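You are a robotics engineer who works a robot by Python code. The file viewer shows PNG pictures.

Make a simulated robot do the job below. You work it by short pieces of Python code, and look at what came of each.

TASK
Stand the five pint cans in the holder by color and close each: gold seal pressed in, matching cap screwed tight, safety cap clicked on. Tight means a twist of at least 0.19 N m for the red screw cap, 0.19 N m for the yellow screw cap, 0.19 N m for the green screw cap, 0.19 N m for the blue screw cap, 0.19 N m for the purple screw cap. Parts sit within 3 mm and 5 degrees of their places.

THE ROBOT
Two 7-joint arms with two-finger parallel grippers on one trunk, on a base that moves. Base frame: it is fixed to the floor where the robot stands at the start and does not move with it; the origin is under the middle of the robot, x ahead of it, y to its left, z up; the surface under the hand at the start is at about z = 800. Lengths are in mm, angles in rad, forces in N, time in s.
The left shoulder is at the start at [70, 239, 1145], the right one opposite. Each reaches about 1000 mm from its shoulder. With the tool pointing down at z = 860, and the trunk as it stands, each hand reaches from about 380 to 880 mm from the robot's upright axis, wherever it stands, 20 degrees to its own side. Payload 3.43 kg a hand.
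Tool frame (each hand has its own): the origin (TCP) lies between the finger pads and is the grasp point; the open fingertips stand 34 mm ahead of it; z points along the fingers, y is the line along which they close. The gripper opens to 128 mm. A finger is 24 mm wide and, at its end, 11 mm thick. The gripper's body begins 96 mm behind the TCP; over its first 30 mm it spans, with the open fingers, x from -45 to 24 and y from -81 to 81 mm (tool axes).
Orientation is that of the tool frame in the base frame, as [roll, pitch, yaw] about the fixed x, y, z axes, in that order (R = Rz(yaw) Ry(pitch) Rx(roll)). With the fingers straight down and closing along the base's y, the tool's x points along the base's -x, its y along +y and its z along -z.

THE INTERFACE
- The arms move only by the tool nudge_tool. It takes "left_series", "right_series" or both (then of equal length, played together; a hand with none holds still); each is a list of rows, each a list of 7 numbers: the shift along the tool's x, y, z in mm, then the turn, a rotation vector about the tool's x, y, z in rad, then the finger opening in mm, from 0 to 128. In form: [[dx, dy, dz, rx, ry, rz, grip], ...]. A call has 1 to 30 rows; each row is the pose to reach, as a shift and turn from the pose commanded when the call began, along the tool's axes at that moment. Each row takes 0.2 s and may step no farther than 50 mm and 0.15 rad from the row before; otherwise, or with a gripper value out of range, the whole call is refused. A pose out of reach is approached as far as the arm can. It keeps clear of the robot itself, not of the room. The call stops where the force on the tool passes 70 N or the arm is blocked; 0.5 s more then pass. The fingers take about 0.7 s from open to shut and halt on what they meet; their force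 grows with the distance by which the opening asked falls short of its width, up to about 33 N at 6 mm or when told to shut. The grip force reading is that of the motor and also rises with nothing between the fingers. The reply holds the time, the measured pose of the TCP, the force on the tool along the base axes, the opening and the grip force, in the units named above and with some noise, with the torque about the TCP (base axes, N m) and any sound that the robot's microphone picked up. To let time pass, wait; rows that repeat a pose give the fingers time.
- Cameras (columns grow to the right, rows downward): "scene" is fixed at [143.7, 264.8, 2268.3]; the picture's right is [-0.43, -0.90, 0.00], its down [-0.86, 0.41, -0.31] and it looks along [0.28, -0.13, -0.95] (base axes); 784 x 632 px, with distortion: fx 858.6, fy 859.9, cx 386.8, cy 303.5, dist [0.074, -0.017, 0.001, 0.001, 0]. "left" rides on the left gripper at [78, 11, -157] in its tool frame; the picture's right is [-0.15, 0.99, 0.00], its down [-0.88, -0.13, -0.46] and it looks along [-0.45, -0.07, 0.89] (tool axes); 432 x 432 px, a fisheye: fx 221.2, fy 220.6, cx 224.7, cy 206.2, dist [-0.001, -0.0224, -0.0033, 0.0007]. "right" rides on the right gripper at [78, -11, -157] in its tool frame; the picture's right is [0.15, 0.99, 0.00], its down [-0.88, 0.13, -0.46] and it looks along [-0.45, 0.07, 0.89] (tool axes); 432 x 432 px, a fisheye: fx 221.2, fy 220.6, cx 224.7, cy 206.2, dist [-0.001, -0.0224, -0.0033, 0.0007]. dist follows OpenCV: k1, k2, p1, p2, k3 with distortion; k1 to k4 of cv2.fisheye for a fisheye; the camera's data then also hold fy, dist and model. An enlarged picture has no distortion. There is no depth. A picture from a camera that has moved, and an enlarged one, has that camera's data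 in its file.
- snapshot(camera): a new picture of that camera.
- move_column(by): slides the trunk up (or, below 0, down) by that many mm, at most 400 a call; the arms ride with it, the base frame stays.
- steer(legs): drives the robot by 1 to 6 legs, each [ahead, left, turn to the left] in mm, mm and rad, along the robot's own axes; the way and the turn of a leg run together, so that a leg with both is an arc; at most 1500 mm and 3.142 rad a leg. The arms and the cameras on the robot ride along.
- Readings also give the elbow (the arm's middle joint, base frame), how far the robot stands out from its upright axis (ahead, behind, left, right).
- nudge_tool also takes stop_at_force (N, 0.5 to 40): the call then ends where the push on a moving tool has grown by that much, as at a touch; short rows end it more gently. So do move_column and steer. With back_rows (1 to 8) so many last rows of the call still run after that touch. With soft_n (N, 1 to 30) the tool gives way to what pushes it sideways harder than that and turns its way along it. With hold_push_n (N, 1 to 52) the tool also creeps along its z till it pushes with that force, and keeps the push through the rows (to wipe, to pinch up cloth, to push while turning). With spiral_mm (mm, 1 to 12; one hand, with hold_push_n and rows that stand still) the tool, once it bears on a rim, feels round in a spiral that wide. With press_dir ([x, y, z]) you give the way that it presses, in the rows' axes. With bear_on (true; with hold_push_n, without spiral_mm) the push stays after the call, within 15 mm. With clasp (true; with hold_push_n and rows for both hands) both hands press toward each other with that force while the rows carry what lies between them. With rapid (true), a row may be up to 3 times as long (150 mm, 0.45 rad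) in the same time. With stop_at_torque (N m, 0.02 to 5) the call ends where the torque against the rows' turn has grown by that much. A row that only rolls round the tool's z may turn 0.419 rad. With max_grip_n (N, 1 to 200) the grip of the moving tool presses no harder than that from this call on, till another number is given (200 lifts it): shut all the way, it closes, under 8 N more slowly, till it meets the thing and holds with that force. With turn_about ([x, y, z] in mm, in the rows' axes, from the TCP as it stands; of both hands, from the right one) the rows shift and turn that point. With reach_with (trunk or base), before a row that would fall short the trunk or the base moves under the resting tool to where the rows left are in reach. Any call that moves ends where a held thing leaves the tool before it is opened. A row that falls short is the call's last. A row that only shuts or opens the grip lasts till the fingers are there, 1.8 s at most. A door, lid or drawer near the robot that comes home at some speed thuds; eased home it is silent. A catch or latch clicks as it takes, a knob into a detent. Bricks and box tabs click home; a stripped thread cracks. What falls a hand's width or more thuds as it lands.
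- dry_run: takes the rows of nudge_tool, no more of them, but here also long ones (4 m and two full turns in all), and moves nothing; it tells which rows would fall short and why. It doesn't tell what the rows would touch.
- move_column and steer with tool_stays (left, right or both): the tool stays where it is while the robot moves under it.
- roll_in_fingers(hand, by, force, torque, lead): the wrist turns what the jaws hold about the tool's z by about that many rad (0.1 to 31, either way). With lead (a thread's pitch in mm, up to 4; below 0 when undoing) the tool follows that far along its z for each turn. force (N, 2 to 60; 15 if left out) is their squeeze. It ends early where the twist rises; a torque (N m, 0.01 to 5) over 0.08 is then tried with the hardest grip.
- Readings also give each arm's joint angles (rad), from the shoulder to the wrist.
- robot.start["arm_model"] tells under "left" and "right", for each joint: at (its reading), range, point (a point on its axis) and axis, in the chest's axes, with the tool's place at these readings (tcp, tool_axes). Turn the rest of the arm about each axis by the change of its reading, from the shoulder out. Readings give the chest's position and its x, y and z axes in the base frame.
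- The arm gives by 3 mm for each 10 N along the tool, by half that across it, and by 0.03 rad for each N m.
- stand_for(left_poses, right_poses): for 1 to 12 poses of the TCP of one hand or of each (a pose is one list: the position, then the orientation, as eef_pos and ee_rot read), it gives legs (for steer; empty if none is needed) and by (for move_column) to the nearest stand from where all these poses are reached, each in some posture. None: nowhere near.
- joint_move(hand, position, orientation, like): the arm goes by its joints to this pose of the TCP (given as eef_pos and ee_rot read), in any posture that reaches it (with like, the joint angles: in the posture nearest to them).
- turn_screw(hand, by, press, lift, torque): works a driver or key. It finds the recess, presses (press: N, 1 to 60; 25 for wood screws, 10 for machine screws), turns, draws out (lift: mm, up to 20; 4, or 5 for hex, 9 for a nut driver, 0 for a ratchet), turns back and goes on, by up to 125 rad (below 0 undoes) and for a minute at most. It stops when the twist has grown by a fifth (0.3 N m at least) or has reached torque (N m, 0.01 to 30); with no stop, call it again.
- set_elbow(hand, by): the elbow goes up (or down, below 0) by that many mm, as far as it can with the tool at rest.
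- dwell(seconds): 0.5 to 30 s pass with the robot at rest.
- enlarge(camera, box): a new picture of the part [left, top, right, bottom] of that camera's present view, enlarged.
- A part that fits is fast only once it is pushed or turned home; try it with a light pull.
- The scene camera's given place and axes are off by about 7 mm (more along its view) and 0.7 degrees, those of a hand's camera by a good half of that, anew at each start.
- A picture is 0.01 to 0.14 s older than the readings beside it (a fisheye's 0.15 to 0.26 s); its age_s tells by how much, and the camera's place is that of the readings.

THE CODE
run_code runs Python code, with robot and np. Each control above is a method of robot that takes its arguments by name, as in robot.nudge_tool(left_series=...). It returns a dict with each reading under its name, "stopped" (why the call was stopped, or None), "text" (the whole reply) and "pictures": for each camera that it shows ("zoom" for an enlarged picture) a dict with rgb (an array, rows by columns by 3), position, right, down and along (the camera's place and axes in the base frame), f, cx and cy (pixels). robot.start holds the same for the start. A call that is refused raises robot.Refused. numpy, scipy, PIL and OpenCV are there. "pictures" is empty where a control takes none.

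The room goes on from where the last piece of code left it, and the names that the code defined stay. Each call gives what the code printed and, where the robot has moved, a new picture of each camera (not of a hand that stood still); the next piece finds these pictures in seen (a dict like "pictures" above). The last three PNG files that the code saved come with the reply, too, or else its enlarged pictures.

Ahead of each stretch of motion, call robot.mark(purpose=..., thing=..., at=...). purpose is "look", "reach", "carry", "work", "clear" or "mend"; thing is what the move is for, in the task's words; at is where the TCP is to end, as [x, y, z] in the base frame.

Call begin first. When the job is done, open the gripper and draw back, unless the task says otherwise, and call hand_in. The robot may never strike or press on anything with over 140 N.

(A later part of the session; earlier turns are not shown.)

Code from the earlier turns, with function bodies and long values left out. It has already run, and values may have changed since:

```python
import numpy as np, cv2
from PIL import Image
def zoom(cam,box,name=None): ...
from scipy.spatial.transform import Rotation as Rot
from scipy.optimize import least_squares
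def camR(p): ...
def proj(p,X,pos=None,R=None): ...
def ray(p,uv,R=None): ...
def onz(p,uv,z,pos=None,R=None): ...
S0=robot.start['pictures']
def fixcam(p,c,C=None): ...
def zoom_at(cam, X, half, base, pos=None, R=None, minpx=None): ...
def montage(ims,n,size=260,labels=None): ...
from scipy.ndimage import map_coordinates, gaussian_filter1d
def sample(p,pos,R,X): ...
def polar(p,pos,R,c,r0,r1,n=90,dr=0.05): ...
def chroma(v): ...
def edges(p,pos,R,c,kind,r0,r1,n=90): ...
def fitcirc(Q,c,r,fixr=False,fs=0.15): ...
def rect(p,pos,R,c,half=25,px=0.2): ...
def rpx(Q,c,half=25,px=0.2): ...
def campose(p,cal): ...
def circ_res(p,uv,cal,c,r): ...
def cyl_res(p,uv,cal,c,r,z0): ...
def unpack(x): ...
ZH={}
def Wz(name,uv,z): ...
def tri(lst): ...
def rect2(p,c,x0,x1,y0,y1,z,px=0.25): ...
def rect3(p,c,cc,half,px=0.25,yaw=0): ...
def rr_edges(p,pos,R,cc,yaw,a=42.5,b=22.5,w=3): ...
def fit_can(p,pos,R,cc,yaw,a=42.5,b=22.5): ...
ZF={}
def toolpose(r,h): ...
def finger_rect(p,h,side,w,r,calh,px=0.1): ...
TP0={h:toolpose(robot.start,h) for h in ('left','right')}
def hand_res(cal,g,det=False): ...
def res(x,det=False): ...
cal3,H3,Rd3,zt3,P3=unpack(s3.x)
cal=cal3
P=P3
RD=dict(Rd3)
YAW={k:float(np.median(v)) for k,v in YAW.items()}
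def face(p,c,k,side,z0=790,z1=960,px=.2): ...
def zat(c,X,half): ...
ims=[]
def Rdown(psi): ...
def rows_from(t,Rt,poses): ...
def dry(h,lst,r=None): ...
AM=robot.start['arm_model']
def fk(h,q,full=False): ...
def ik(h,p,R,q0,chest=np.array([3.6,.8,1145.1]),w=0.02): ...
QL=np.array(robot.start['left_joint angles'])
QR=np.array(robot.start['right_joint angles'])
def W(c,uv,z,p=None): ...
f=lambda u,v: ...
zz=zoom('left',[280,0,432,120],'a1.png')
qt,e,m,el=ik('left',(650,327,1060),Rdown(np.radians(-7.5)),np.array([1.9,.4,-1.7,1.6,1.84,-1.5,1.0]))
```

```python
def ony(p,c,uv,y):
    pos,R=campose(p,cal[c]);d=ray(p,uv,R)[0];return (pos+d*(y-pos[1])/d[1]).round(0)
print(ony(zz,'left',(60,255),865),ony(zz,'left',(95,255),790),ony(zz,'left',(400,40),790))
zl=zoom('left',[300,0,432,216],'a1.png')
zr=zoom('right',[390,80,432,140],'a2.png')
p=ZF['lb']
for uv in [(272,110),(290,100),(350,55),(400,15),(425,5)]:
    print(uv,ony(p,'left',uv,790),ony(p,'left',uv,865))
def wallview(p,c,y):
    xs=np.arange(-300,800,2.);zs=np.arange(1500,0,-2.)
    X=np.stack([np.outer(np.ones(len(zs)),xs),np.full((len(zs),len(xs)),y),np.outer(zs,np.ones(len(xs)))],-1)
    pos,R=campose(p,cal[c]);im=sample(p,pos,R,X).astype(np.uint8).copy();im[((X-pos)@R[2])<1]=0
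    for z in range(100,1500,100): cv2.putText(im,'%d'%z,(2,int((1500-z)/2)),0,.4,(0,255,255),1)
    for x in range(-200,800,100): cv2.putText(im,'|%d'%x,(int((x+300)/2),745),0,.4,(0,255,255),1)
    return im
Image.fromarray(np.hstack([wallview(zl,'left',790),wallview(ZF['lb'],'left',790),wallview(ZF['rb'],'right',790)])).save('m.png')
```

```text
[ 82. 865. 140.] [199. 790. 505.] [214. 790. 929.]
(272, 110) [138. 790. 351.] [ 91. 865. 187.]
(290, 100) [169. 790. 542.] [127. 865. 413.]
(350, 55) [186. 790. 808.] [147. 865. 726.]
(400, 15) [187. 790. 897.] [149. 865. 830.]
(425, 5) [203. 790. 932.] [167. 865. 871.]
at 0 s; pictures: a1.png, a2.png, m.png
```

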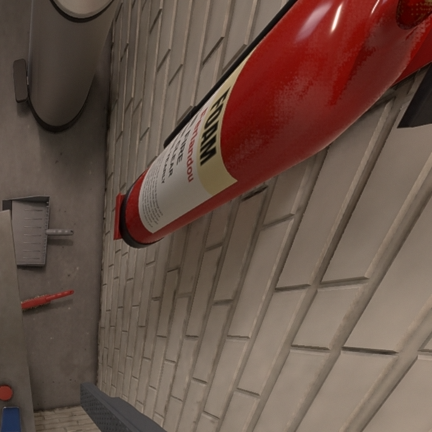

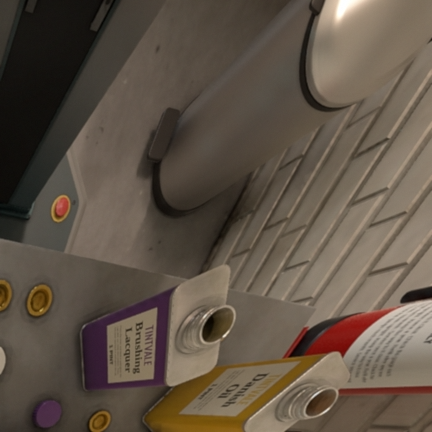

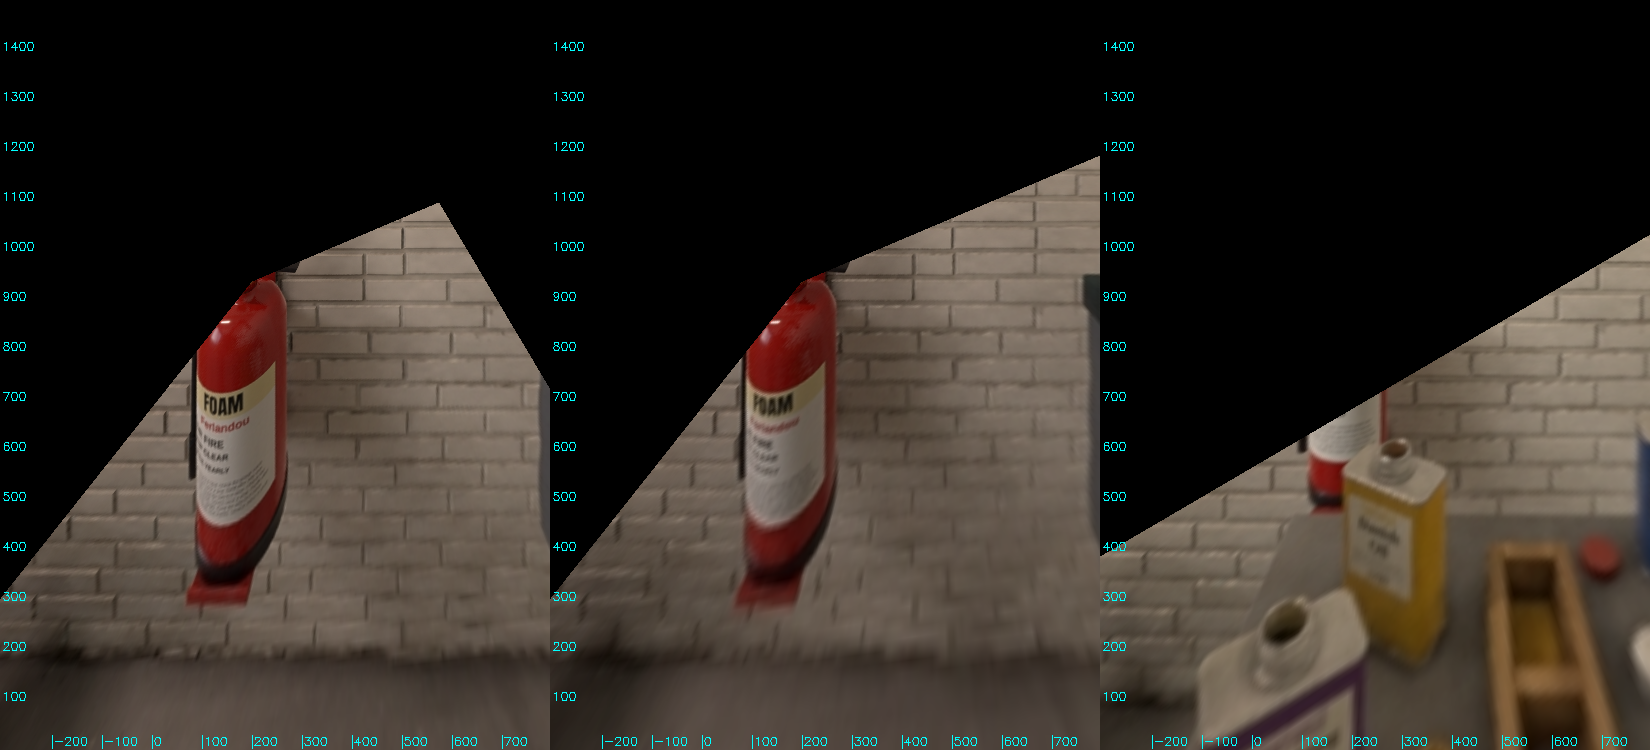

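```python
for dz in (120,160):
  print('trunk',dz)
  for h,q0,lst in (('left',np.array([1.6,.5,-1.7,1.6,1.6,-1.4,1.0]),[((650,327,1090),-8),((650,327,915),-8),((490,135,925),-90),((366,269,915),-26),((366,269,1010),-26),((490,240,1010),-90),((278,268,837),0),((278,268,900),0),((330,260,1010),0),((409,166,837),0),((490,135,1000),0),((661,237,837),0),((703,17,837),0),((564,323,837),0),((490,-72,1000),0),((811,330,840),0),((920,324,840),0)]),
                 ('right',QR,[((630,133,915),-8),((490,-72,925),-90),((656,-110,1020),-134),((490,-176,1020),-90),((326,122,915),-149),((490,32,1000),-90),((691,72,837),0),((284,14,837),0),((288,-39,837),0),((288,-39,920),0),((408,-102,837),0),((490,-176,1030),0)])):
    q=q0
    for p,a in lst:
        q,e,m,el=ik(h,p,Rdown(np.radians(a)),q,np.array([3.6,.8,1145.1+dz]));print(h[0],p,a,q.round(2),'err %.1f'%e,'marg %.2f j%d'%(m.min(),m.argmin()+1),el.round(0))
print(robot.stand_for(left_poses=[[278,268,837,np.pi,0,np.pi],[703,17,837,np.pi,0,np.pi],[490,-72,1000,np.pi,0,np.pi]],right_poses=[[288,-39,837,np.pi,0,np.pi],[284,14,837,np.pi,0,np.pi],[691,72,837,np.pi,0,np.pi]])['text'])
```

```text
trunk 120
l (650, 327, 1090) -8 [ 1.73  0.82 -1.67  1.57  1.68 -1.59  0.61] err 0.0 marg 0.42 j6 [ 381.  531. 1315.]
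l (650, 327, 915) -8 [ 1.48  0.8  -1.75  1.54  1.52 -1.33  0.61] err 0.0 marg 0.68 j6 [ 389.  525. 1234.]
l (490, 135, 925) -90 [ 1.53  0.61 -1.83  2.1   1.4  -1.34 -0.06] err 0.0 marg 0.42 j4 [ 438.  459. 1242.]
l (366, 269, 915) -26 [ 1.4   1.05 -1.82  2.49  1.21 -1.4   1.03] err 0.0 marg 0.03 j4 [ 306.  595. 1218.]
l (366, 269, 1010) -26 [ 2.05  0.97 -2.24  2.51  1.53 -1.2   1.  ] err 7.6 marg 0.00 j4 [ 313.  578. 1369.]
l (490, 240, 1010) -90 [ 1.96  0.81 -2.15  2.18  1.64 -1.19 -0.29] err 0.0 marg 0.34 j4 [ 368.  530. 1371.]
l (278, 268, 837) 0 [ 1.4   0.96 -2.27  2.51  0.84 -1.19  1.72] err 18.7 marg 0.00 j4 [ 328.  577. 1202.]
l (278, 268, 900) 0 [ 1.68  0.95 -2.35  2.51  1.13 -1.11  1.61] err 42.3 marg 0.00 j4 [ 338.  575. 1273.]
l (330, 260, 1010) 0 [ 2.11  0.9  -2.35  2.51  1.59 -1.12  1.46] err 30.2 marg 0.00 j4 [ 323.  562. 1393.]
l (409, 166, 837) 0 [ 1.56  0.59 -2.22  2.25  1.12 -1.09  1.78] err 0.0 marg 0.26 j4 [ 439.  457. 1243.]
l (490, 135, 1000) 0 [ 1.82  0.58 -1.98  2.13  1.61 -1.23  1.5 ] err 0.0 marg 0.38 j4 [ 435.  450. 1347.]
l (661, 237, 837) 0 [ 1.52  0.56 -2.04  1.44  1.6  -1.07  0.88] err 0.0 marg 0.53 j3 [ 446.  444. 1232.]
l (703, 17, 837) 0 [ 1.45  0.09 -1.96  1.04  1.68 -1.16  0.94] err 0.0 marg 0.49 j2 [ 494.  249. 1203.]
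l (564, 323, 837) 0 [ 1.55  0.85 -2.09  1.78  1.44 -1.05  0.97] err 0.0 marg 0.47 j3 [ 373.  543. 1244.]
l (490, -72, 1000) 0 [ 1.76  0.1  -1.87  1.83  1.69 -1.25  1.68] err 0.0 marg 0.50 j2 [ 493.  251. 1337.]
l (811, 330, 840) 0 [ 1.33  0.2  -1.69  0.18  1.69 -1.3  -0.02] err 1.8 marg 0.14 j4 [ 483.  291. 1160.]
l (920, 324, 840) 0 [ 1.34  0.17 -1.62  0.17  1.6  -1.16  0.01] err 69.8 marg 0.14 j4 [ 486.  281. 1167.]
r (630, 133, 915) -8 [ 1.38 -0.08 -1.6   1.13 -1.73  1.48 -1.78] err 0.0 marg 0.32 j2 [ 486. -171. 1186.]
r (490, -72, 925) -90 [ 1.24  0.48 -1.47  2.03 -1.85  1.66 -0.04] err 0.0 marg 0.35 j6 [ 445. -407. 1141.]
r (656, -110, 1020) -134 [ 1.47  0.44 -1.44  1.53 -1.67  1.66  0.28] err 0.0 marg 0.35 j6 [ 470. -391. 1230.]
r (490, -176, 1020) -90 [ 1.45  0.74 -1.45  2.16 -1.62  1.66 -0.15] err 0.0 marg 0.35 j6 [ 407. -503. 1229.]
r (326, 122, 915) -149 [ 1.25 -0.06 -1.66  2.06 -1.88  1.66  1.57] err 0.0 marg 0.34 j2 [ 473. -182. 1131.]
r (490, 32, 1000) -90 [ 1.44  0.23 -1.51  1.91 -1.67  1.64  0.1 ] err 0.0 marg 0.36 j6 [ 491. -306. 1215.]
r (691, 72, 837) 0 [ 1.29 -0.06 -1.64  0.88 -1.75  1.36 -2.17] err 0.0 marg 0.34 j2 [ 479. -180. 1149.]
r (284, 14, 837) 0 [ 1.09  0.18 -1.81  2.29 -2.13  1.66 -0.99] err 0.0 marg 0.22 j4 [ 445. -283. 1061.]
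r (288, -39, 837) 0 [ 1.1   0.31 -1.83  2.39 -2.16  1.63 -1.03] err 0.0 marg 0.13 j4 [ 439. -342. 1071.]
r (288, -39, 920) 0 [ 1.27  0.27 -1.73  2.5  -1.93  1.66 -0.91] err 0.0 marg 0.02 j4 [ 471. -323. 1138.]
r (408, -102, 837) 0 [ 1.26  0.54 -1.82  2.2  -2.03  1.41 -1.41] err 0.0 marg 0.31 j4 [ 432. -432. 1140.]
r (490, -176, 1030) 0 [ 1.57  0.74 -1.58  2.16 -1.57  1.57 -1.72] err 0.0 marg 0.35 j4 [ 408. -504. 1267.]
trunk 160
l (650, 327, 1090) -8 [ 1.68  0.83 -1.7   1.58  1.65 -1.53  0.61] err 0.0 marg 0.48 j6 [ 382.  533. 1338.]
l (650, 327, 915) -8 [ 1.43  0.78 -1.78  1.5   1.49 -1.26  0.6 ] err 0.0 marg 0.74 j6 [ 392.  519. 1255.]
l (490, 135, 925) -90 [ 1.48  0.59 -1.89  2.06  1.33 -1.28 -0.06] err 0.0 marg 0.45 j4 [ 440.  453. 1264.]
l (366, 269, 915) -26 [ 1.32  1.03 -1.85  2.44  1.1  -1.36  1.02] err 0.0 marg 0.07 j4 [ 307.  591. 1236.]
l (366, 269, 1010) -26 [ 1.9   0.97 -2.23  2.51  1.38 -1.2   1.06] err 4.4 marg 0.00 j4 [ 324.  579. 1374.]
l (490, 240, 1010) -90 [ 1.87  0.8  -2.16  2.16  1.55 -1.15 -0.27] err 0.0 marg 0.35 j4 [ 378.  528. 1383.]
l (278, 268, 837) 0 [ 1.08  1.02 -2.    2.5   0.71 -1.33  1.65] err 0.0 marg 0.01 j4 [ 283.  590. 1178.]
l (278, 268, 900) 0 [ 1.5   0.96 -2.3   2.51  0.94 -1.16  1.69] err 28.6 marg 0.00 j4 [ 333.  576. 1267.]
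l (330, 260, 1010) 0 [ 1.95  0.91 -2.32  2.51  1.42 -1.12  1.53] err 26.8 marg 0.00 j4 [ 338.  564. 1391.]
l (409, 166, 837) 0 [ 1.46  0.58 -2.22  2.18  1.04 -1.07  1.77] err 0.0 marg 0.33 j4 [ 437.  454. 1248.]
l (490, 135, 1000) 0 [ 1.74  0.57 -2.    2.12  1.52 -1.21  1.52] err 0.0 marg 0.40 j4 [ 442.  447. 1357.]
l (661, 237, 837) 0 [ 1.44  0.54 -2.02  1.37  1.56 -1.04  0.86] err 0.0 marg 0.54 j3 [ 447.  435. 1243.]
l (703, 17, 837) 0 [ 1.38  0.07 -1.95  0.96  1.64 -1.14  0.91] err 0.0 marg 0.47 j2 [ 489.  239. 1212.]
l (564, 323, 837) 0 [ 1.46  0.83 -2.08  1.72  1.39 -1.01  0.96] err 0.0 marg 0.49 j3 [ 377.  536. 1258.]
l (490, -72, 1000) 0 [ 1.66  0.1  -1.88  1.81  1.6  -1.26  1.7 ] err 0.0 marg 0.50 j2 [ 498.  250. 1338.]
l (811, 330, 840) 0 [ 1.26  0.19 -1.5   0.17  1.51 -1.25 -0.02] err 8.8 marg 0.14 j4 [ 477.  289. 1179.]
l (920, 324, 840) 0 [ 1.28  0.17 -1.47  0.17  1.45 -1.12  0.01] err 77.2 marg 0.14 j4 [ 480.  280. 1187.]
r (630, 133, 915) -8 [ 1.32 -0.1  -1.6   1.08 -1.79  1.45 -1.8 ] err 0.0 marg 0.31 j2 [ 479. -166. 1199.]
r (490, -72, 925) -90 [ 1.14  0.47 -1.45  2.   -1.95  1.66 -0.08] err 0.0 marg 0.35 j6 [ 432. -405. 1144.]
r (656, -110, 1020) -134 [ 1.37  0.43 -1.39  1.52 -1.76  1.66  0.26] err 0.0 marg 0.35 j6 [ 466. -389. 1232.]
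r (490, -176, 1020) -90 [ 1.34  0.73 -1.43  2.15 -1.72  1.66 -0.17] err 0.0 marg 0.35 j6 [ 402. -502. 1232.]
r (326, 122, 915) -149 [ 1.16 -0.04 -1.69  2.02 -1.98  1.66  1.53] err 0.0 marg 0.35 j6 [ 460. -188. 1134.]
r (490, 32, 1000) -90 [ 1.39  0.23 -1.56  1.89 -1.74  1.6   0.09] err 0.0 marg 0.41 j6 [ 487. -306. 1231.]
r (691, 72, 837) 0 [ 1.23 -0.1  -1.62  0.78 -1.8   1.32 -2.23] err 0.0 marg 0.31 j2 [ 468. -166. 1163.]
r (284, 14, 837) 0 [ 0.98  0.2  -1.81  2.23 -2.24  1.66 -1.08] err 0.0 marg 0.29 j4 [ 420. -295. 1064.]
r (288, -39, 837) 0 [ 1.    0.34 -1.83  2.31 -2.27  1.63 -1.11] err 0.0 marg 0.20 j4 [ 414. -353. 1075.]
r (288, -39, 920) 0 [ 1.18  0.29 -1.78  2.45 -2.05  1.66 -0.97] err 0.0 marg 0.06 j4 [ 456. -332. 1142.]
r (408, -102, 837) 0 [ 1.18  0.53 -1.84  2.14 -2.11  1.38 -1.44] err 0.0 marg 0.38 j4 [ 423. -430. 1154.]
r (490, -176, 1030) 0 [ 1.51  0.74 -1.62  2.16 -1.65  1.53 -1.72] err 0.0 marg 0.36 j4 [ 408. -504. 1284.]
legs: [[75.0, 0.0, 0.0], [0.0, 0.0, 0.262]]
by: 200.0
at 0 s; pictures: scene
```

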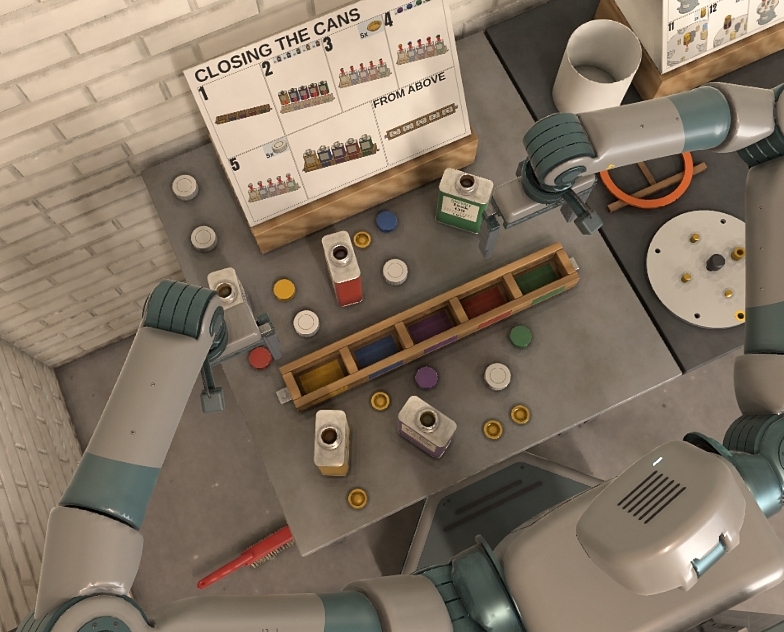

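```python
for dz in (0,120):
  print('right',dz)
  q=QR
  for p,a in [((366,269,915),-26),((366,269,1010),-26),((490,240,1010),-90),((490,240,925),-90),((278,268,837),0),((278,268,950),0),((409,166,837),0),((490,240,1000),0),((661,237,837),0),((564,323,837),0)]:
        q,e,m,el=ik('right',p,Rdown(np.radians(a)),q,np.array([3.6,.8,1145.1+dz]));print(p,a,q.round(2),'err %.1f'%e,'marg %.2f j%d'%(m.min(),m.argmin()+1),el.round(0))
  print(dry('right',[((p[0],p[1]-0,p[2]-dz),a) for p,a in [((400,100,1010),0),((278,268,950),0),((278,268,837),0),((278,268,950),0),((288,-39,920),0),((288,-39,837),0),((284,14,837),0)]]))
```

```text
right 0
(366, 269, 915) -26 [ 1.58 -0.36 -1.57  1.58 -1.56  1.57 -0.74] err 0.0 marg 0.04 j2 [ 458.  -56. 1152.]
(366, 269, 1010) -26 [ 1.88 -0.35 -1.56  1.54 -1.27  1.48 -0.8 ] err 0.0 marg 0.05 j2 [ 441.  -60. 1266.]
(490, 240, 1010) -90 [ 1.81 -0.26 -1.58  1.33 -1.33  1.56  0.01] err 0.0 marg 0.14 j2 [ 463.  -97. 1242.]
(490, 240, 925) -90 [ 1.61 -0.26 -1.58  1.36 -1.52  1.56  0.05] err 0.0 marg 0.14 j2 [ 475.  -98. 1163.]
(278, 268, 837) 0 [ 1.23 -0.4  -1.57  1.74 -1.85  1.73 -1.02] err 6.8 marg 0.00 j2 [ 430.  -42. 1021.]
(278, 268, 950) 0 [ 1.75 -0.4  -1.57  1.77 -1.42  1.44 -0.98] err 9.3 marg 0.00 j2 [ 444.  -42. 1217.]
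(409, 166, 837) 0 [ 1.42 -0.1  -1.63  1.79 -1.72  1.56 -1.24] err 0.0 marg 0.30 j2 [ 487. -163. 1082.]
(490, 240, 1000) 0 [ 1.77 -0.26 -1.55  1.33 -1.38  1.58 -1.54] err 0.0 marg 0.14 j2 [ 467.  -97. 1226.]
(661, 237, 837) 0 [ 1.44 -0.4  -1.57  0.61 -1.68  1.48 -2.13] err 8.5 marg 0.00 j2 [ 448.  -42. 1099.]
(564, 323, 837) 0 [ 1.42 -0.4  -1.57  0.95 -1.72  1.47 -1.79] err 28.2 marg 0.00 j2 [ 447.  -42. 1089.]
right hand would fall short: row 2, 3, 4, 5, 6 (row 2: joint 2 at its end (1 is at the shoulder); short by 12.0 mm and 0.017 rad; another posture of the arm reaches the last pose; with reach_with the robot looks for a place from which the rows are in reach)
right 120
(366, 269, 915) -26 [ 1.22 -0.35 -1.59  1.53 -1.9   1.66 -0.81] err 0.0 marg 0.05 j2 [ 437.  -61. 1132.]
(366, 269, 1010) -26 [ 1.49 -0.36 -1.56  1.58 -1.64  1.61 -0.75] err 0.0 marg 0.04 j2 [ 457.  -57. 1236.]
(490, 240, 1010) -90 [ 1.52 -0.26 -1.57  1.36 -1.62  1.58  0.05] err 0.0 marg 0.14 j2 [ 475.  -98. 1246.]
(490, 240, 925) -90 [ 1.33 -0.26 -1.58  1.32 -1.81  1.57  0.02] err 0.0 marg 0.14 j2 [ 463.  -97. 1170.]
(278, 268, 837) 0 [ 0.98 -0.38 -1.7   1.61 -2.11  1.69 -1.15] err 0.0 marg 0.02 j2 [ 389.  -50. 1050.]
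(278, 268, 950) 0 [ 1.2  -0.4  -1.57  1.74 -1.88  1.75 -1.03] err 6.1 marg 0.00 j2 [ 426.  -42. 1130.]
(409, 166, 837) 0 [ 1.09 -0.09 -1.61  1.68 -2.05  1.63 -1.38] err 0.0 marg 0.32 j2 [ 445. -170. 1069.]
(490, 240, 1000) 0 [ 1.48 -0.26 -1.55  1.36 -1.66  1.59 -1.52] err 0.0 marg 0.14 j2 [ 474.  -98. 1231.]
(661, 237, 837) 0 [ 1.25 -0.4  -1.57  0.55 -1.84  1.34 -2.16] err 19.0 marg 0.00 j2 [ 432.  -42. 1146.]
(564, 323, 837) 0 [ 1.19 -0.4  -1.57  0.87 -1.94  1.37 -1.84] err 35.2 marg 0.00 j2 [ 424.  -42. 1125.]
right hand would fall short: row 2, 3, 4 (row 2: joint 2 at its end (1 is at the shoulder); short by 7.0 mm and 0.0 rad; another posture of the arm reaches the last pose; with reach_with the robot looks for a place from which the rows are in reach)
at 0 s; pictures: scene
```

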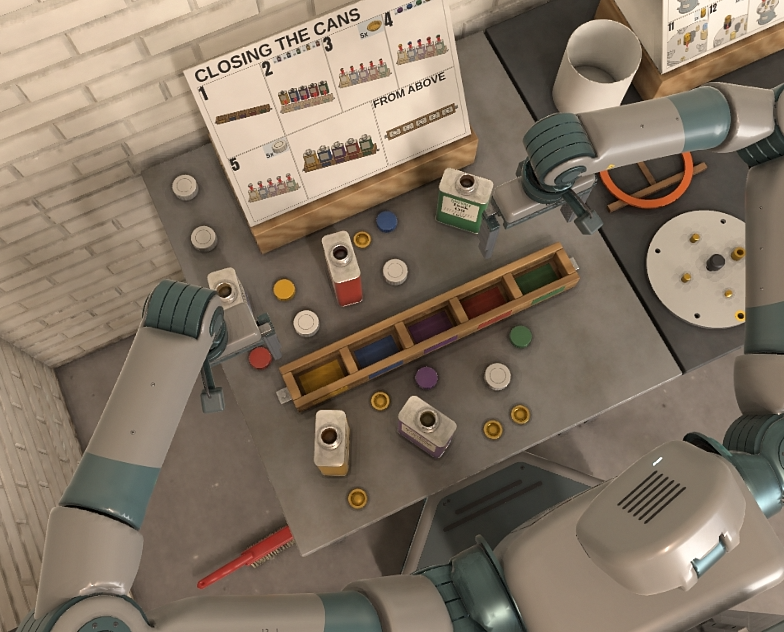

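```python
import time
ST=dict(robot.start)     # last readings
GRIP={'left':128.,'right':128.}
LOG=[]
def upd(r,quiet=False,hands=('left','right')):
    global ST
    ST={**ST,**{k:v for k,v in r.items() if k!='pictures'}};LOG.append({k:v for k,v in r.items() if k!='pictures'})
    if not quiet:
        for h in hands:
            t,R=toolpose(ST,h)
            print(h[0].upper(),t,'psi %.2f tilt %s'%(np.degrees(psi_of(R)),np.degrees(R[:2,2]).round(2)),'w',ST[h+'_width'],'g',ST[h+'_grip_force'],'F',ST[h+'_contact_force'],'T',ST[h+'_ft_torque'])
        extra=[l for l in r['text'].split('\n') if not (l.startswith('left_') or l.startswith('right_') or l.startswith(('trunk travel','robot x','stands out','chest','time_s')))]
        print('  t',r.get('time_s'),'stopped:',r['stopped'],'|',' '.join(extra))
    return r
def psi_of(R): return np.arctan2(-R[1,0],-R[0,0])
def curve(pts,rad):
    # polyline in n-D with rounded corners -> dense points
    pts=[np.array(p,float) for p in pts];out=[pts[0]]
    for i in range(1,len(pts)-1):
        a,b,c=pts[i-1],pts[i],pts[i+1];la=np.linalg.norm((b-a)[:4]);lc=np.linalg.norm((c-b)[:4])
        rr=rad[i-1] if hasattr(rad,'__len__') else rad
        da=min(rr,la*(0.5 if i>1 else 1.0)*0.999);dc=min(rr,lc*(0.5 if i<len(pts)-2 else 1.0)*0.999)
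        p0=b+(a-b)*da/max(la,1e-9);p2=b+(c-b)*dc/max(lc,1e-9)
        for u in np.linspace(0,1,25): out.append((1-u)**2*p0+2*u*(1-u)*b+u*u*p2)
    out.append(pts[-1]);return np.array(out)
def profile(Ltot,v,ramp=3):
    n=1
    while True:
        w=np.array([min(1,(i+.5)/ramp,(n-i-.5)/ramp) for i in range(n)]);w=np.sin(w*np.pi/2)
        if w.sum()*v*.2>=Ltot: break
        n+=1
    return np.cumsum(w)/w.sum()*Ltot
def plan(h,wps,v=200,rad=40,K=None,ramp=3):
    # wps: (x,y,z,psi_deg,grip); psi is taken as given (unwrapped against the present one)
    K=K or v*.2/0.135
    t,R=toolpose(ST,h);p0=psi_of(R)
    p0+=2*np.pi*np.round((PSI[h]-p0)/(2*np.pi))
    pts=[np.r_[t,p0*K,GRIP[h]]]
    for w in wps:
        w=list(w)+[None]*(5-len(w))
        ps=pts[-1][3] if w[3] is None else np.radians(w[3])*K
        pts.append(np.r_[w[:3],ps,pts[-1][4] if w[4] is None else w[4]])
    D=curve(pts,rad);s=np.r_[0,np.cumsum(np.linalg.norm(np.diff(D[:,:4],axis=0),axis=1)+1e-9)]
    ss=profile(s[-1],v,ramp);Q=np.stack([np.interp(ss,s,D[:,i]) for i in range(5)],1)
    tilt0=Rot.from_matrix(R@Rdown(p0).T).as_rotvec()
    poses=[(q[:3],Rot.from_rotvec(tilt0*(1-u/s[-1])).as_matrix()@Rdown(q[3]/K),float(np.clip(q[4],0,128))) for q,u in zip(Q,ss)]
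    return poses,Q[-1,3]/K
PSI={'left':0.,'right':0.}
def torows(h,poses):
    t,R=toolpose(ST,h);rows=[];prev=np.zeros(3)
    for p,Rp,g in poses:
        rv=Rot.from_matrix(R.T@Rp).as_rotvec();n=np.linalg.norm(rv)
        if n>1e-6:
            alt=rv*(1-2*np.pi/n)
            if np.linalg.norm(alt-prev)<np.linalg.norm(rv-prev): rv=alt
        prev=rv
        rows.append([float(x) for x in np.r_[R.T@(p-t),rv,g]])
    return rows
def go(h,wps,v=200,rad=40,K=None,ramp=3,extra=(),check=True,quiet=False,**kw):
    poses,pe=plan(h,wps,v,rad,K,ramp)
    for g in extra: poses.append((poses[-1][0],poses[-1][1],g))
    assert len(poses)<=30,len(poses)
    rows=torows(h,poses)
    if check:
        d=robot.dry_run(**{h+'_series':rows})['text']
        if 'every row is in reach' not in d: print('DRY:',d);raise RuntimeError('not in reach')
    r=robot.nudge_tool(**{h+'_series':rows},**kw)
    GRIP[h]=poses[-1][2];PSI[h]=pe
    return upd(r,quiet,(h,))
def grip(h,g,n=1,**kw):
    r=robot.nudge_tool(**{h+'_series':[[0,0,0,0,0,0,float(g)]]*n},**kw);GRIP[h]=float(g);return upd(r,False,(h,))
robot.mark(purpose='reach',thing='red can',at=[630,133,915])
r=go('right',[(P['nr'][0]-25,P['nr'][1]-55,1050,-8.14,85),(P['nr'][0],P['nr'][1],1030,-8.14,76),(P['nr'][0],P['nr'][1],1000,-8.14,76)],rad=40)
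print(r['text']);print(r['pictures'].keys())
```

```text
R [ 631.   131.9 1000.1] psi -8.00 tilt [-0.04  0.1 ] w 76.5 g 0.1 F [0.2, -0.2, -0.6] T [-0.04, 0.02, -0.03]
  t 3.6 stopped: None | right joints allow a turn about the tool's z of: [4.887, -1.222]
time_s: 3.6
left_eef_pos: [482.9, 359.2, 1122.7]
left_ee_rot: [-3.138, -0.001, 3.14]
left_contact_force: [0.3, -0.7, 0.1]
left_ft_torque: [0.02, -0.01, -0.02]
left_width: 127.9
left_grip_force: 0.1
left_joint angles: [-0.367, 2.302, 0.534, 1.991, 2.213, -1.354, 0.681]
left_elbow: [203.3, 548.1, 1413.8]
right_eef_pos: [631.0, 131.9, 1000.1]
right_ee_rot: [3.14, -0.001, 3.002]
right_contact_force: [0.2, -0.2, -0.6]
right_ft_torque: [-0.04, 0.02, -0.03]
right_width: 76.5
right_grip_force: 0.1
right_joint angles: [1.71, -0.065, -1.527, 1.182, -1.457, 1.651, -1.745]
right_elbow: [491.7, -178.9, 1207.3]
right joints allow a turn about the tool's z of: [4.887, -1.222]
trunk travel left (down, up): [-625.0, 315.0]
robot x, y, heading: [0.1, 5.1, 0.001]
stands out: [680.0, 299.0, 638.0, 301.0]
chest position: [5.1, 2.7, 1145.4]
chest axes: [[1.0, 0.0, -0.0039], [0.0, 1.0, -0.0018], [0.0039, 0.0018, 1.0]]
dict_keys([])
at 4 s; pictures: scene, right
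```

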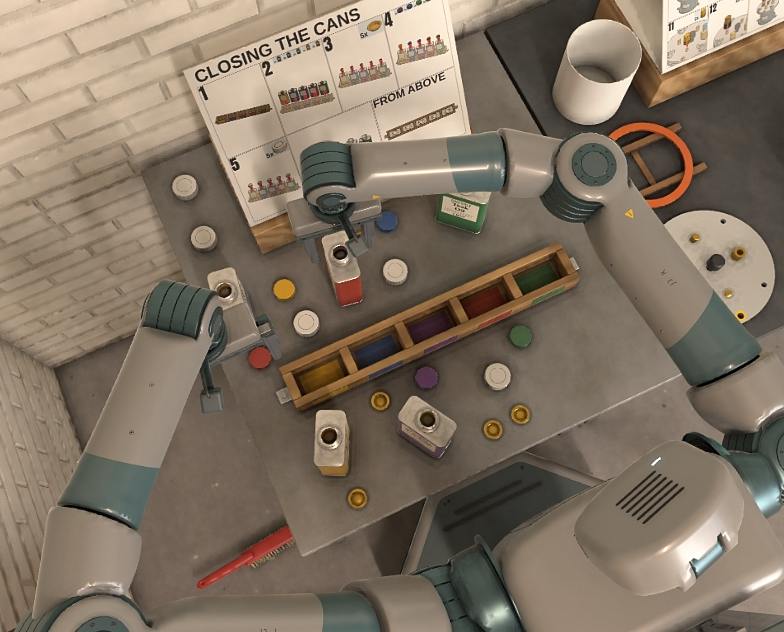

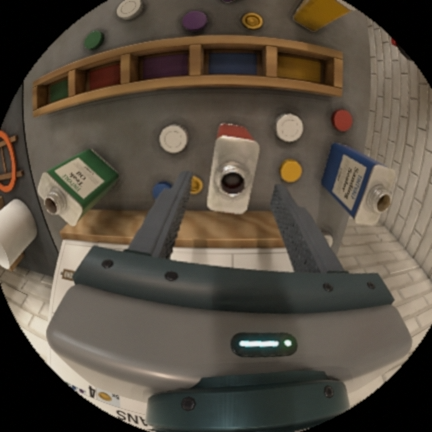

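```python
KIND={'w':('ring',8,17),'s':('color',12,19),'n':('up',8.5,14.5),'c':('sil',12,30)}
def snap(h): return robot.snapshot(camera=h)['pictures'][h]
def meas(h,kind,X,base=None,half=None,free_r=True,show=None,r=None,rng=None,ek=None):
    base=base or snap(h);X=np.array(X,float)
    p=zoom_at(h,X,half or 26,base,*campose(base,cal[h]));pos,R=campose(p,cal[h]);cc=X.copy()
    kd,r0,r1=KIND[kind];rr=r or RD[kind];kd=ek or kd
    if rng: r0,r1=rng
    for it in range(3):
        Q,sc=edges(p,pos,R,cc,kd,r0 if it==0 or kind=='c' else rr-1.5,r1 if it==0 or kind=='c' else rr+1.5)
        if kind=='c':
            uv=proj(p,Q,pos,R);f=lambda x:cyl_res(p,uv,cal[h],np.r_[x,X[2]],rr,X[2]-13)
            x=least_squares(f,cc[:2],loss='cauchy',f_scale=.2).x;e=f(x);x=np.r_[x,rr]
        else: x,e=fitcirc(Q,cc,rr)
        cc[:2]=x[:2]
    ok=abs(e)<0.3
    if show is not None:
        im=rect(p,pos,R,cc).copy()
        for u,o in zip(rpx(Q,cc),ok): cv2.circle(im,tuple(np.round(u).astype(int).tolist()),1,(0,255,0) if o else (255,0,0),-1)
        show.append(im)
    c3=pos+(cc-pos)*rr/x[2]     # place by apparent size
    return dict(c=cc,r=x[2],n=int(ok.sum()),c3=c3,p=p,uv=proj(p,Q[ok],pos,R),kind=kind)
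VIEWS=[]
def survey(h,ks,store=True):
    base=snap(h);t,Rt=toolpose(ST,h);sh=[];out={}
    print('cam in tool',(Rt.T@(base['position']-t)).round(2),(Rt.T@base['along']).round(4))
    for k in ks:
        try: m=meas(h,k[0],P[k],base,show=sh)
        except Exception as e: print(k,'fail',e);continue
        out[k]=m;print(k,'d',(m['c']-P[k])[:2].round(2),'r %.3f'%m['r'],m['n'],'by size',(m['c3']-P[k]).round(1))
    if sh: Image.fromarray(montage(sh,min(6,len(sh)),250,list(out))).save('m.png')
    if store: VIEWS.append(dict(h=h,pose=(t,Rt),base=base,obs={k:m for k,m in out.items() if m['n']>60}))
    return out
o=survey('right',['nr','ng','nb','w3','w4','w5','s2','cy','cr','cp','cg'])
```

```text
cam in tool [  77.54  -10.32 -155.34] [-0.4519  0.0663  0.8897]
nr d [0.22 0.26] r 12.295 87 by size [-0.2  0.2  1.2]
ng d [-0.52 -0.41] r 12.269 82 by size [-0.9  0.4  0.7]
nb d [0.79 1.89] r 12.357 89 by size [-0.3 -0.3  2.2]
w3 d [-0.18  1.16] r 13.509 90 by size [-0.3  0.7  1.4]
w4 d [-0.43  0.56] r 13.490 90 by size [-0.6  0.8  0.9]
w5 d [-1.07  0.49] r 13.499 90 by size [-0.5  1.   1.1]
s2 d [-1.    1.04] r 15.541 90 by size [-0.6  0.9  0.9]
cy d [-0.11  1.39] r 18.404 60 by size [-0.1  1.4  0. ]
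cr d [-0.24  1.75] r 18.404 74 by size [-0.2  1.8  0. ]
cp d [-0.86  0.75] r 18.404 59 by size [-0.9  0.8  0. ]
cg d [-0.75  0.62] r 18.404 62 by size [-0.7  0.6  0. ]
at 4 s; pictures: m.png
```

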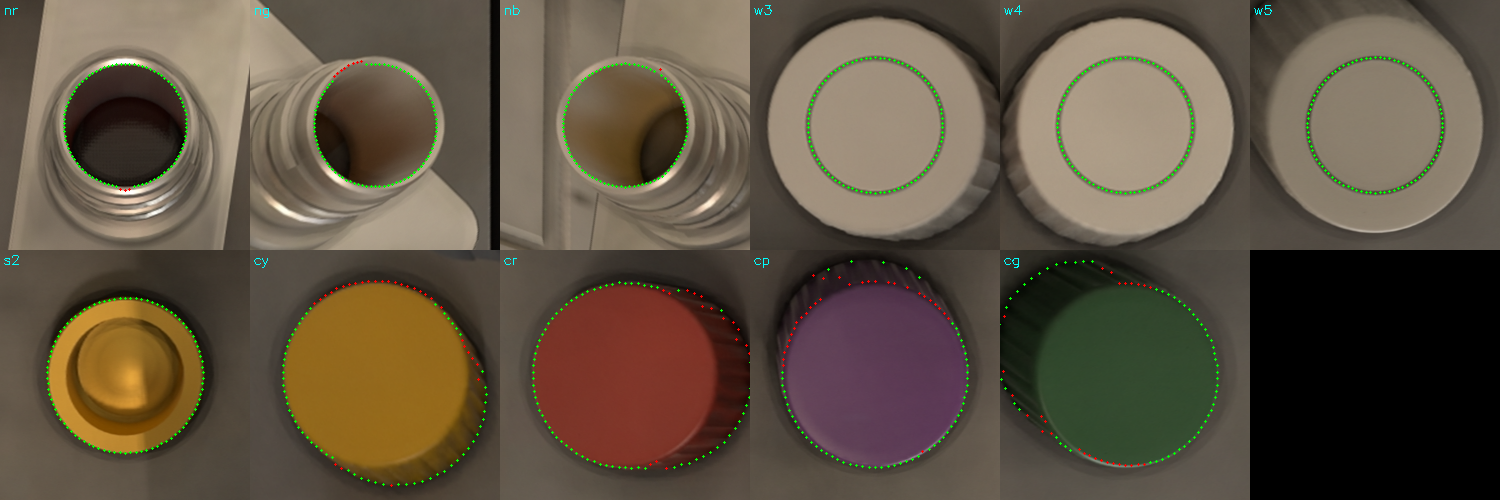

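```python
r=go('right',[(P['nr'][0],P['nr'][1]+.3,915,-8.14,70)],v=150)
r=grip('right',0)
o=survey('right',['w3','w4','w5','s2','nb','ng'])
def held_neck(h,z=37.6):
    t,Rt=toolpose(ST,h);sh=[]
    m=meas(h,'n',t+Rt@[0,0,-z],show=sh);print('neck in tool',(Rt.T@(m['c']-t)).round(2),'r %.2f'%m['r'],m['n'],(Rt.T@(m['c3']-t)).round(2));return m,sh
```

```text
R [627.  133.7 914.7] psi -8.28 tilt [-0.09 -0.2 ] w 70.6 g 0.1 F [0.1, 0.9, 0.1] T [0.02, 0.0, 0.02]
  t 5.3 stopped: None | right joints allow a turn about the tool's z of: [4.712, -1.222]
R [627.3 133.8 915.2] psi -8.28 tilt [-0.07 -0.08] w 45.6 g 32.4 F [1.0, -0.6, -0.4] T [0.01, 0.01, -0.01]
  t 6.4 stopped: None | right joints allow a turn about the tool's z of: [4.712, -1.222]
cam in tool [  76.65  -11.39 -155.21] [-0.4494  0.0668  0.8908]
w3 d [-0.09  1.27] r 13.448 90 by size [-0.1  1.3 -0.1]
w4 d [-0.08  1.48] r 13.448 90 by size [-0.   1.4 -0.1]
w5 d [-0.02  0.92] r 13.457 76 by size [0.  1.  0.1]
s2 d [0.76 0.84] r 14.722 51 by size [ -6.5   3.  -14.1]
nb d [0.11 1.1 ] r 12.222 82 by size [ 0.1  1.1 -0. ]
ng d [-0.09  1.62] r 12.166 89 by size [ 0.4  0.5 -0.6]
at 6 s; pictures: scene, right, m.png
```

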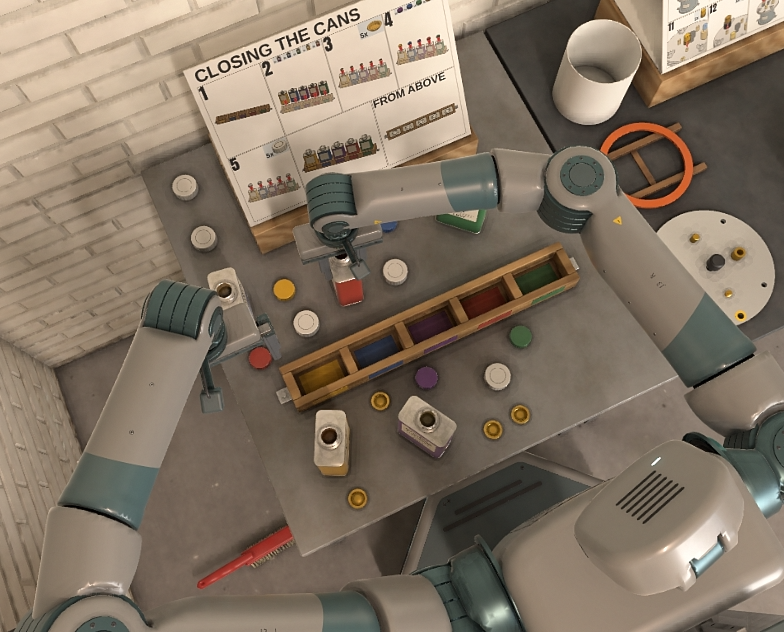

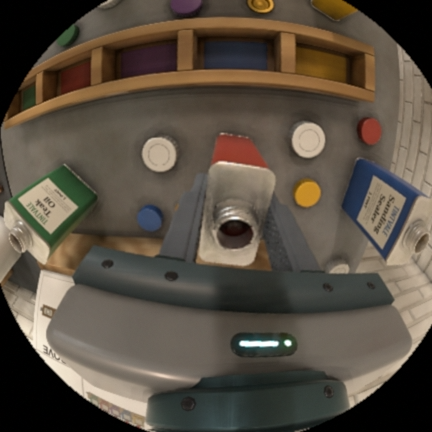

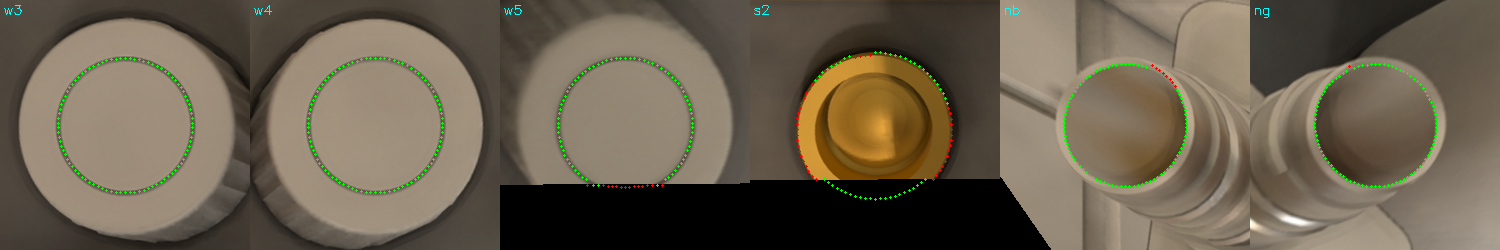

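```python
def line_edge(p,pos,R,a,b,nrm,sign,w=1.5,n=12):
    # edge points between a and b (3D), searching along nrm
    t=np.arange(-w,w,.03);a=np.array(a,float);b=np.array(b,float);nrm=np.array(nrm,float)
    X=(a+np.linspace(0,1,n*4)[:,None]*(b-a))[:,None,:]+t[None,:,None]*nrm
    g=sample(p,pos,R,X).mean(-1);g=g.reshape(n,4,-1).mean(1);X=X.reshape(n,4,-1,3).mean(1)
    sc=sign*gaussian_filter1d(g,5,axis=1,order=1);i=sc[:,4:-4].argmax(1)+4
    return X[np.arange(n),i]
# floor patches: sharp colour edges, in the scene zooms
a=np.vstack([rect2(ZH['s3'],'scene',450,535,-245,-45,842,.2),rect2(ZH['s2'],'scene',450,535,-70,130,842,.2),rect2(ZH['s1'],'scene',450,535,110,310,842,.2)])
Image.fromarray(a).save('a1.png')
m,sh=held_neck('right')
b=snap('right');t,Rt=toolpose(ST,'right')
pz=zoom_at('right',t+Rt@[0,0,-20],60,b,*campose(b,cal['right']));Image.fromarray(pz['rgb']).save('a2.png')
x=fit_can(pz,*campose(pz,cal['right']),np.r_[m['c'][:2],934.8],YAW['nr'],43,23);print(x,np.degrees(x[2]))
```

```text
neck in tool [ -2.82  -0.69 -37.6 ] r 12.20 78 [ -2.97  -0.65 -37.38]
[ 6.29797138e+02  1.32726331e+02 -1.43732093e-01  4.27293430e+01
  2.29250992e+01] -8.235242334210463
at 6 s; pictures: a1.png, a2.png
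```

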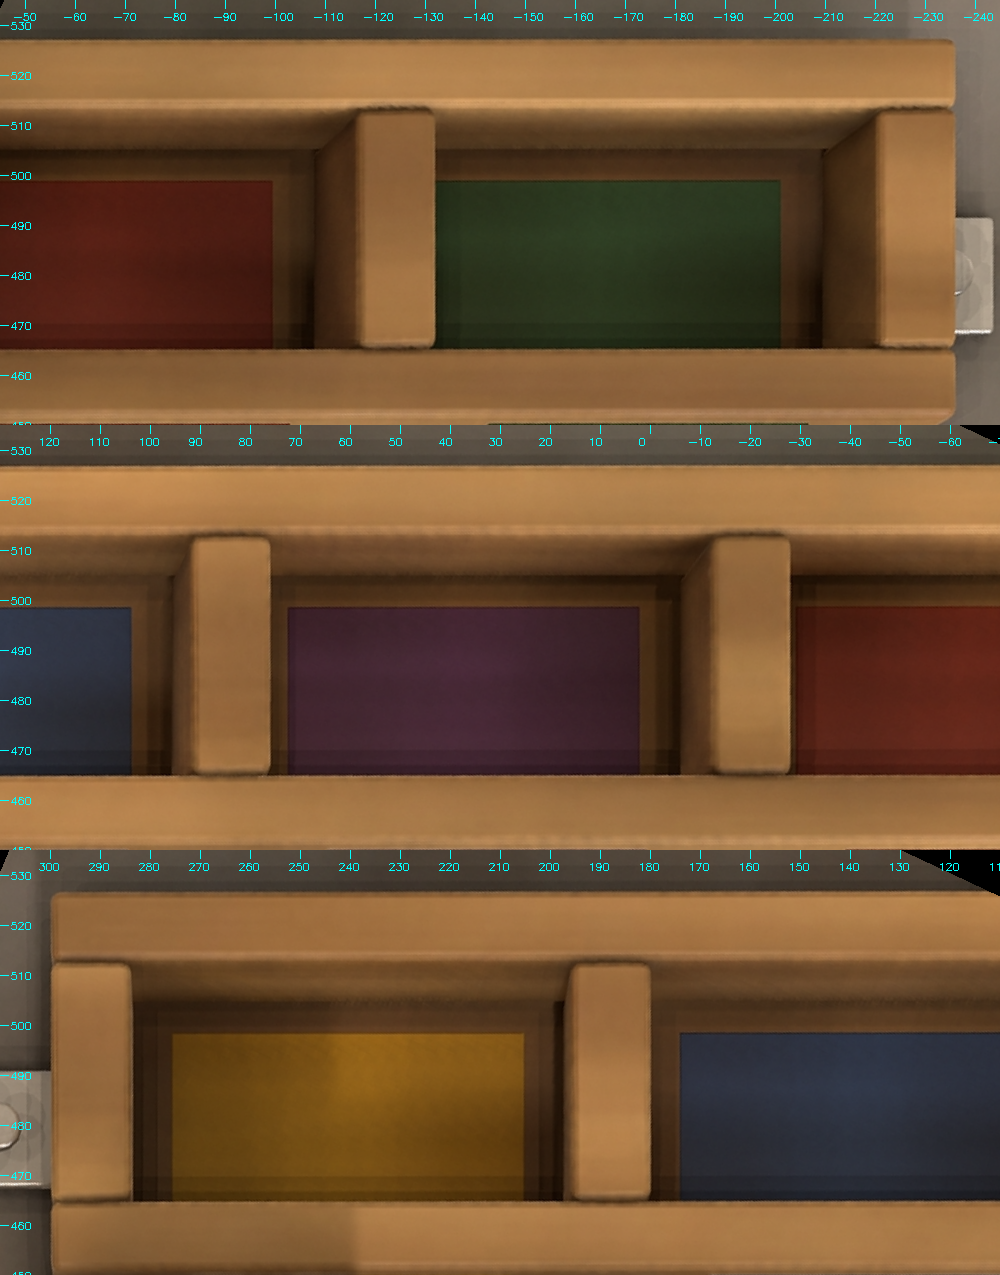

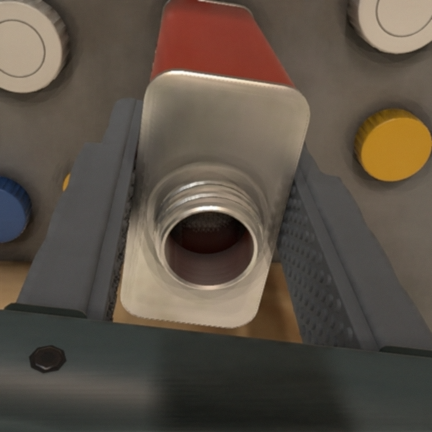

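```python
POCK=dict(y=(488.75,239.6),b=(488.9,135.7),p=(489.05,31.8),r=(489.2,-72.2),g=(489.3,-176.1))
M={}
for h in ('left','right'):
    t,Rt=TP0[h];pos,R=campose(S0[h],cal[h]);M[h]=(Rt.T@(pos-t),R@Rt)   # camera place, camera rows in tool axes
def tool_from_cam(h,pos,R):
    Rt=R.T@M[h][1];return pos-Rt@M[h][0],Rt
def pnp(h,obs,base,verbose=True):
    def f(c):
        r=[]
        for k,m in obs.items():
            if m['n']<65: continue
            uv=m['uv'][::3]
            e=cyl_res(m['p'],uv,c,P[k],RD['c'],P[k][2]-13)/1.0 if k[0]=='c' else circ_res(m['p'],uv,c,P[k],RD[k[0]])/.3
            r+=list(e)
        return np.r_[r,(c[:3]-cal[h][:3])/.7,(c[3:]-cal[h][3:])/.0015]
    c=least_squares(f,cal[h],x_scale=[1,1,1,.003,.003,.003],loss='soft_l1').x
    t,Rt=tool_from_cam(h,*campose(base,c));t0,R0=toolpose(ST,h)
    if verbose: print('pnp tool',t.round(2),'psi %.2f'%np.degrees(psi_of(Rt)),'tilt',np.degrees(Rt[:2,2]).round(2),'| minus reading',(t-t0).round(2),np.degrees(Rot.from_matrix(Rt@R0.T).as_rotvec()).round(2),'dcal',(c-cal[h])[:3].round(2),((c-cal[h])[3:]*1000).round(1))
    return c,t,Rt
def intool(h,X,base):
    t,Rt=tool_from_cam(h,*campose(base,cal[h]));return Rt.T@(X-t)
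for V in VIEWS: 
    ST_=ST;ST={**ST,'right_eef_pos':V['pose'][0],'right_ee_rot':Rot.from_matrix(V['pose'][1]).as_euler('xyz')};pnp('right',V['obs'],V['base']);ST=ST_
print('neck in tool',intool('right',m['c3'],b).round(2),intool('right',m['c'],b).round(2),'top',intool('right',np.r_[x[:2],934.8],b).round(2))
t,Rt=tool_from_cam('right',*campose(b,cal['right']));print('can yaw - tool',np.degrees(x[2]-psi_of(Rt)))
HELD=np.array([-2.9,0,0])
def tcp_for(xy,psi,held): return np.array(xy)-(Rdown(np.radians(psi))@np.r_[held[:2],0])[:2]
tx=tcp_for(POCK['r'],-89.92,HELD);print(tx)
robot.mark(purpose='carry',thing='red can',at=[tx[0],tx[1],923])
t,_=toolpose(ST,'right')
r=go('right',[(t[0],t[1],985,-8.3),(tx[0],tx[1],985,-89.92),(tx[0],tx[1],962,-89.92)],v=140,rad=[45,22],ramp=4)
```

```text
pnp tool [630.78 132.3  999.44] psi -8.08 tilt [0.01 0.05] | minus reading [-0.22  0.4  -0.66] [-0.05 -0.06 -0.08] dcal [ 0.31 -0.35  1.18] [0.6 2.1 2.5]
pnp tool [627.01 132.08 915.48] psi -8.11 tilt [-0.12 -0.12] | minus reading [-0.29 -1.72  0.28] [-0.04  0.05  0.17] dcal [-0.99 -0.3  -0.13] [ 1.4  0.9 -0. ]
neck in tool [ -3.    -0.07 -37.19] [ -2.85  -0.11 -37.42] top [ -2.68  -0.15 -19.42]
can yaw - tool -0.14423785824046215
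[489.19595084 -69.30000283]
R [491.1 -69.1 961.3] psi -89.93 tilt [ 0.32 -0.06] w 45.6 g 33.6 F [0.4, -0.3, -3.3] T [0.03, -0.02, -0.02]
  t 10.8 stopped: None | right joints allow a turn about the tool's z of: [2.967, -2.967]
at 11 s; pictures: scene, right
```

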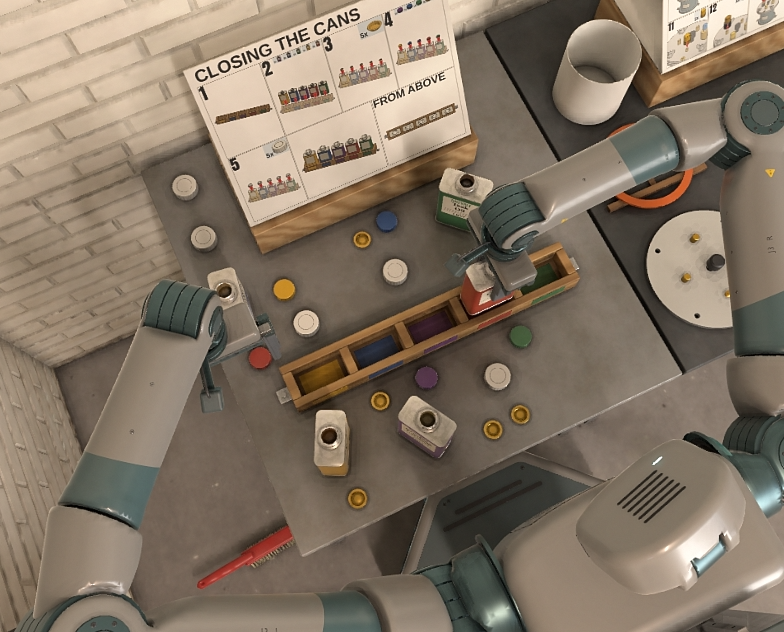

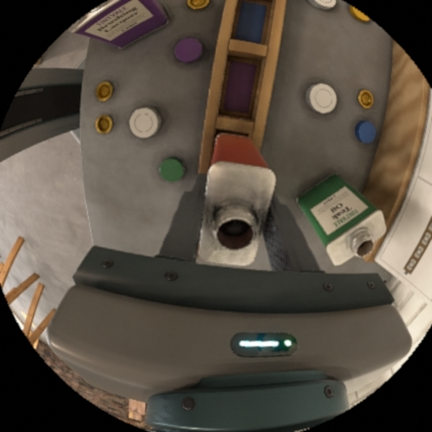

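```python
o=survey('right',['w4','w5','s1','s3','s4','ng','cg','cp']);V=VIEWS[-1];b=V['base']
c,t,Rt=pnp('right',o,b)
m,sh=held_neck('right');print('neck in tool',intool('right',m['c3'],b).round(2))
pz=zoom_at('right',t+Rt@[40,0,113],45,b,*campose(b,c))
def rect2c(p,c,x0,x1,y0,y1,z,px=.2):
    cal['tmp']=c;return rect2(p,'tmp',x0,x1,y0,y1,z,px)
zb=t[2]-113.4
Image.fromarray(np.hstack([rect2c(pz,c,450,530,-60,10,842,.125),rect2c(pz,c,450,530,-60,10,zb+1.5,.125)])).save('a1.png')
print(zb,'foot',(t+Rt@[-2.9,-.1,113.4]).round(2),POCK['r'])
```

```text
cam in tool [  78.16  -11.33 -156.14] [-0.451   0.0677  0.8899]
w4 d [-0.61  1.85] r 13.289 90 by size [ 1.1  2.3 -3.7]
w5 d [2.51 3.21] r 13.269 90 by size [ 1.   2.6 -4.2]
s1 d [-1.27  1.51] r 15.308 90 by size [ 1.5  2.3 -3.9]
s3 d [ 0.53 -2.44] r 15.116 23 by size [-4.2 -2.4 -8. ]
s4 d [-0.14 -0.73] r 15.056 27 by size [-5.5 -2.2 -9.2]
ng d [-2.41  2.04] r 12.170 31 by size [-1.6  1.5 -0.8]
cg d [-0.37  0.23] r 18.404 30 by size [-0.4  0.2  0. ]
cp d [2.16 1.52] r 18.404 62 by size [2.2 1.5 0. ]
pnp tool [490.01 -70.07 966.55] psi -89.81 tilt [ 0.32 -0.07] | minus reading [-1.09 -0.97  5.25] [-0.01  0.    0.12] dcal [-0.78  3.69 -2.54] [0.5 1.2 2. ]
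neck in tool [ -2.17  -0.46 -37.6 ] r 12.30 87 [ -1.63  -0.58 -38.39]
neck in tool [ -2.96  -0.12 -37.11]
853.147281440262 foot [490.56 -73.1  853.16] (489.2, -72.2)
at 11 s; pictures: m.png, a1.png
```

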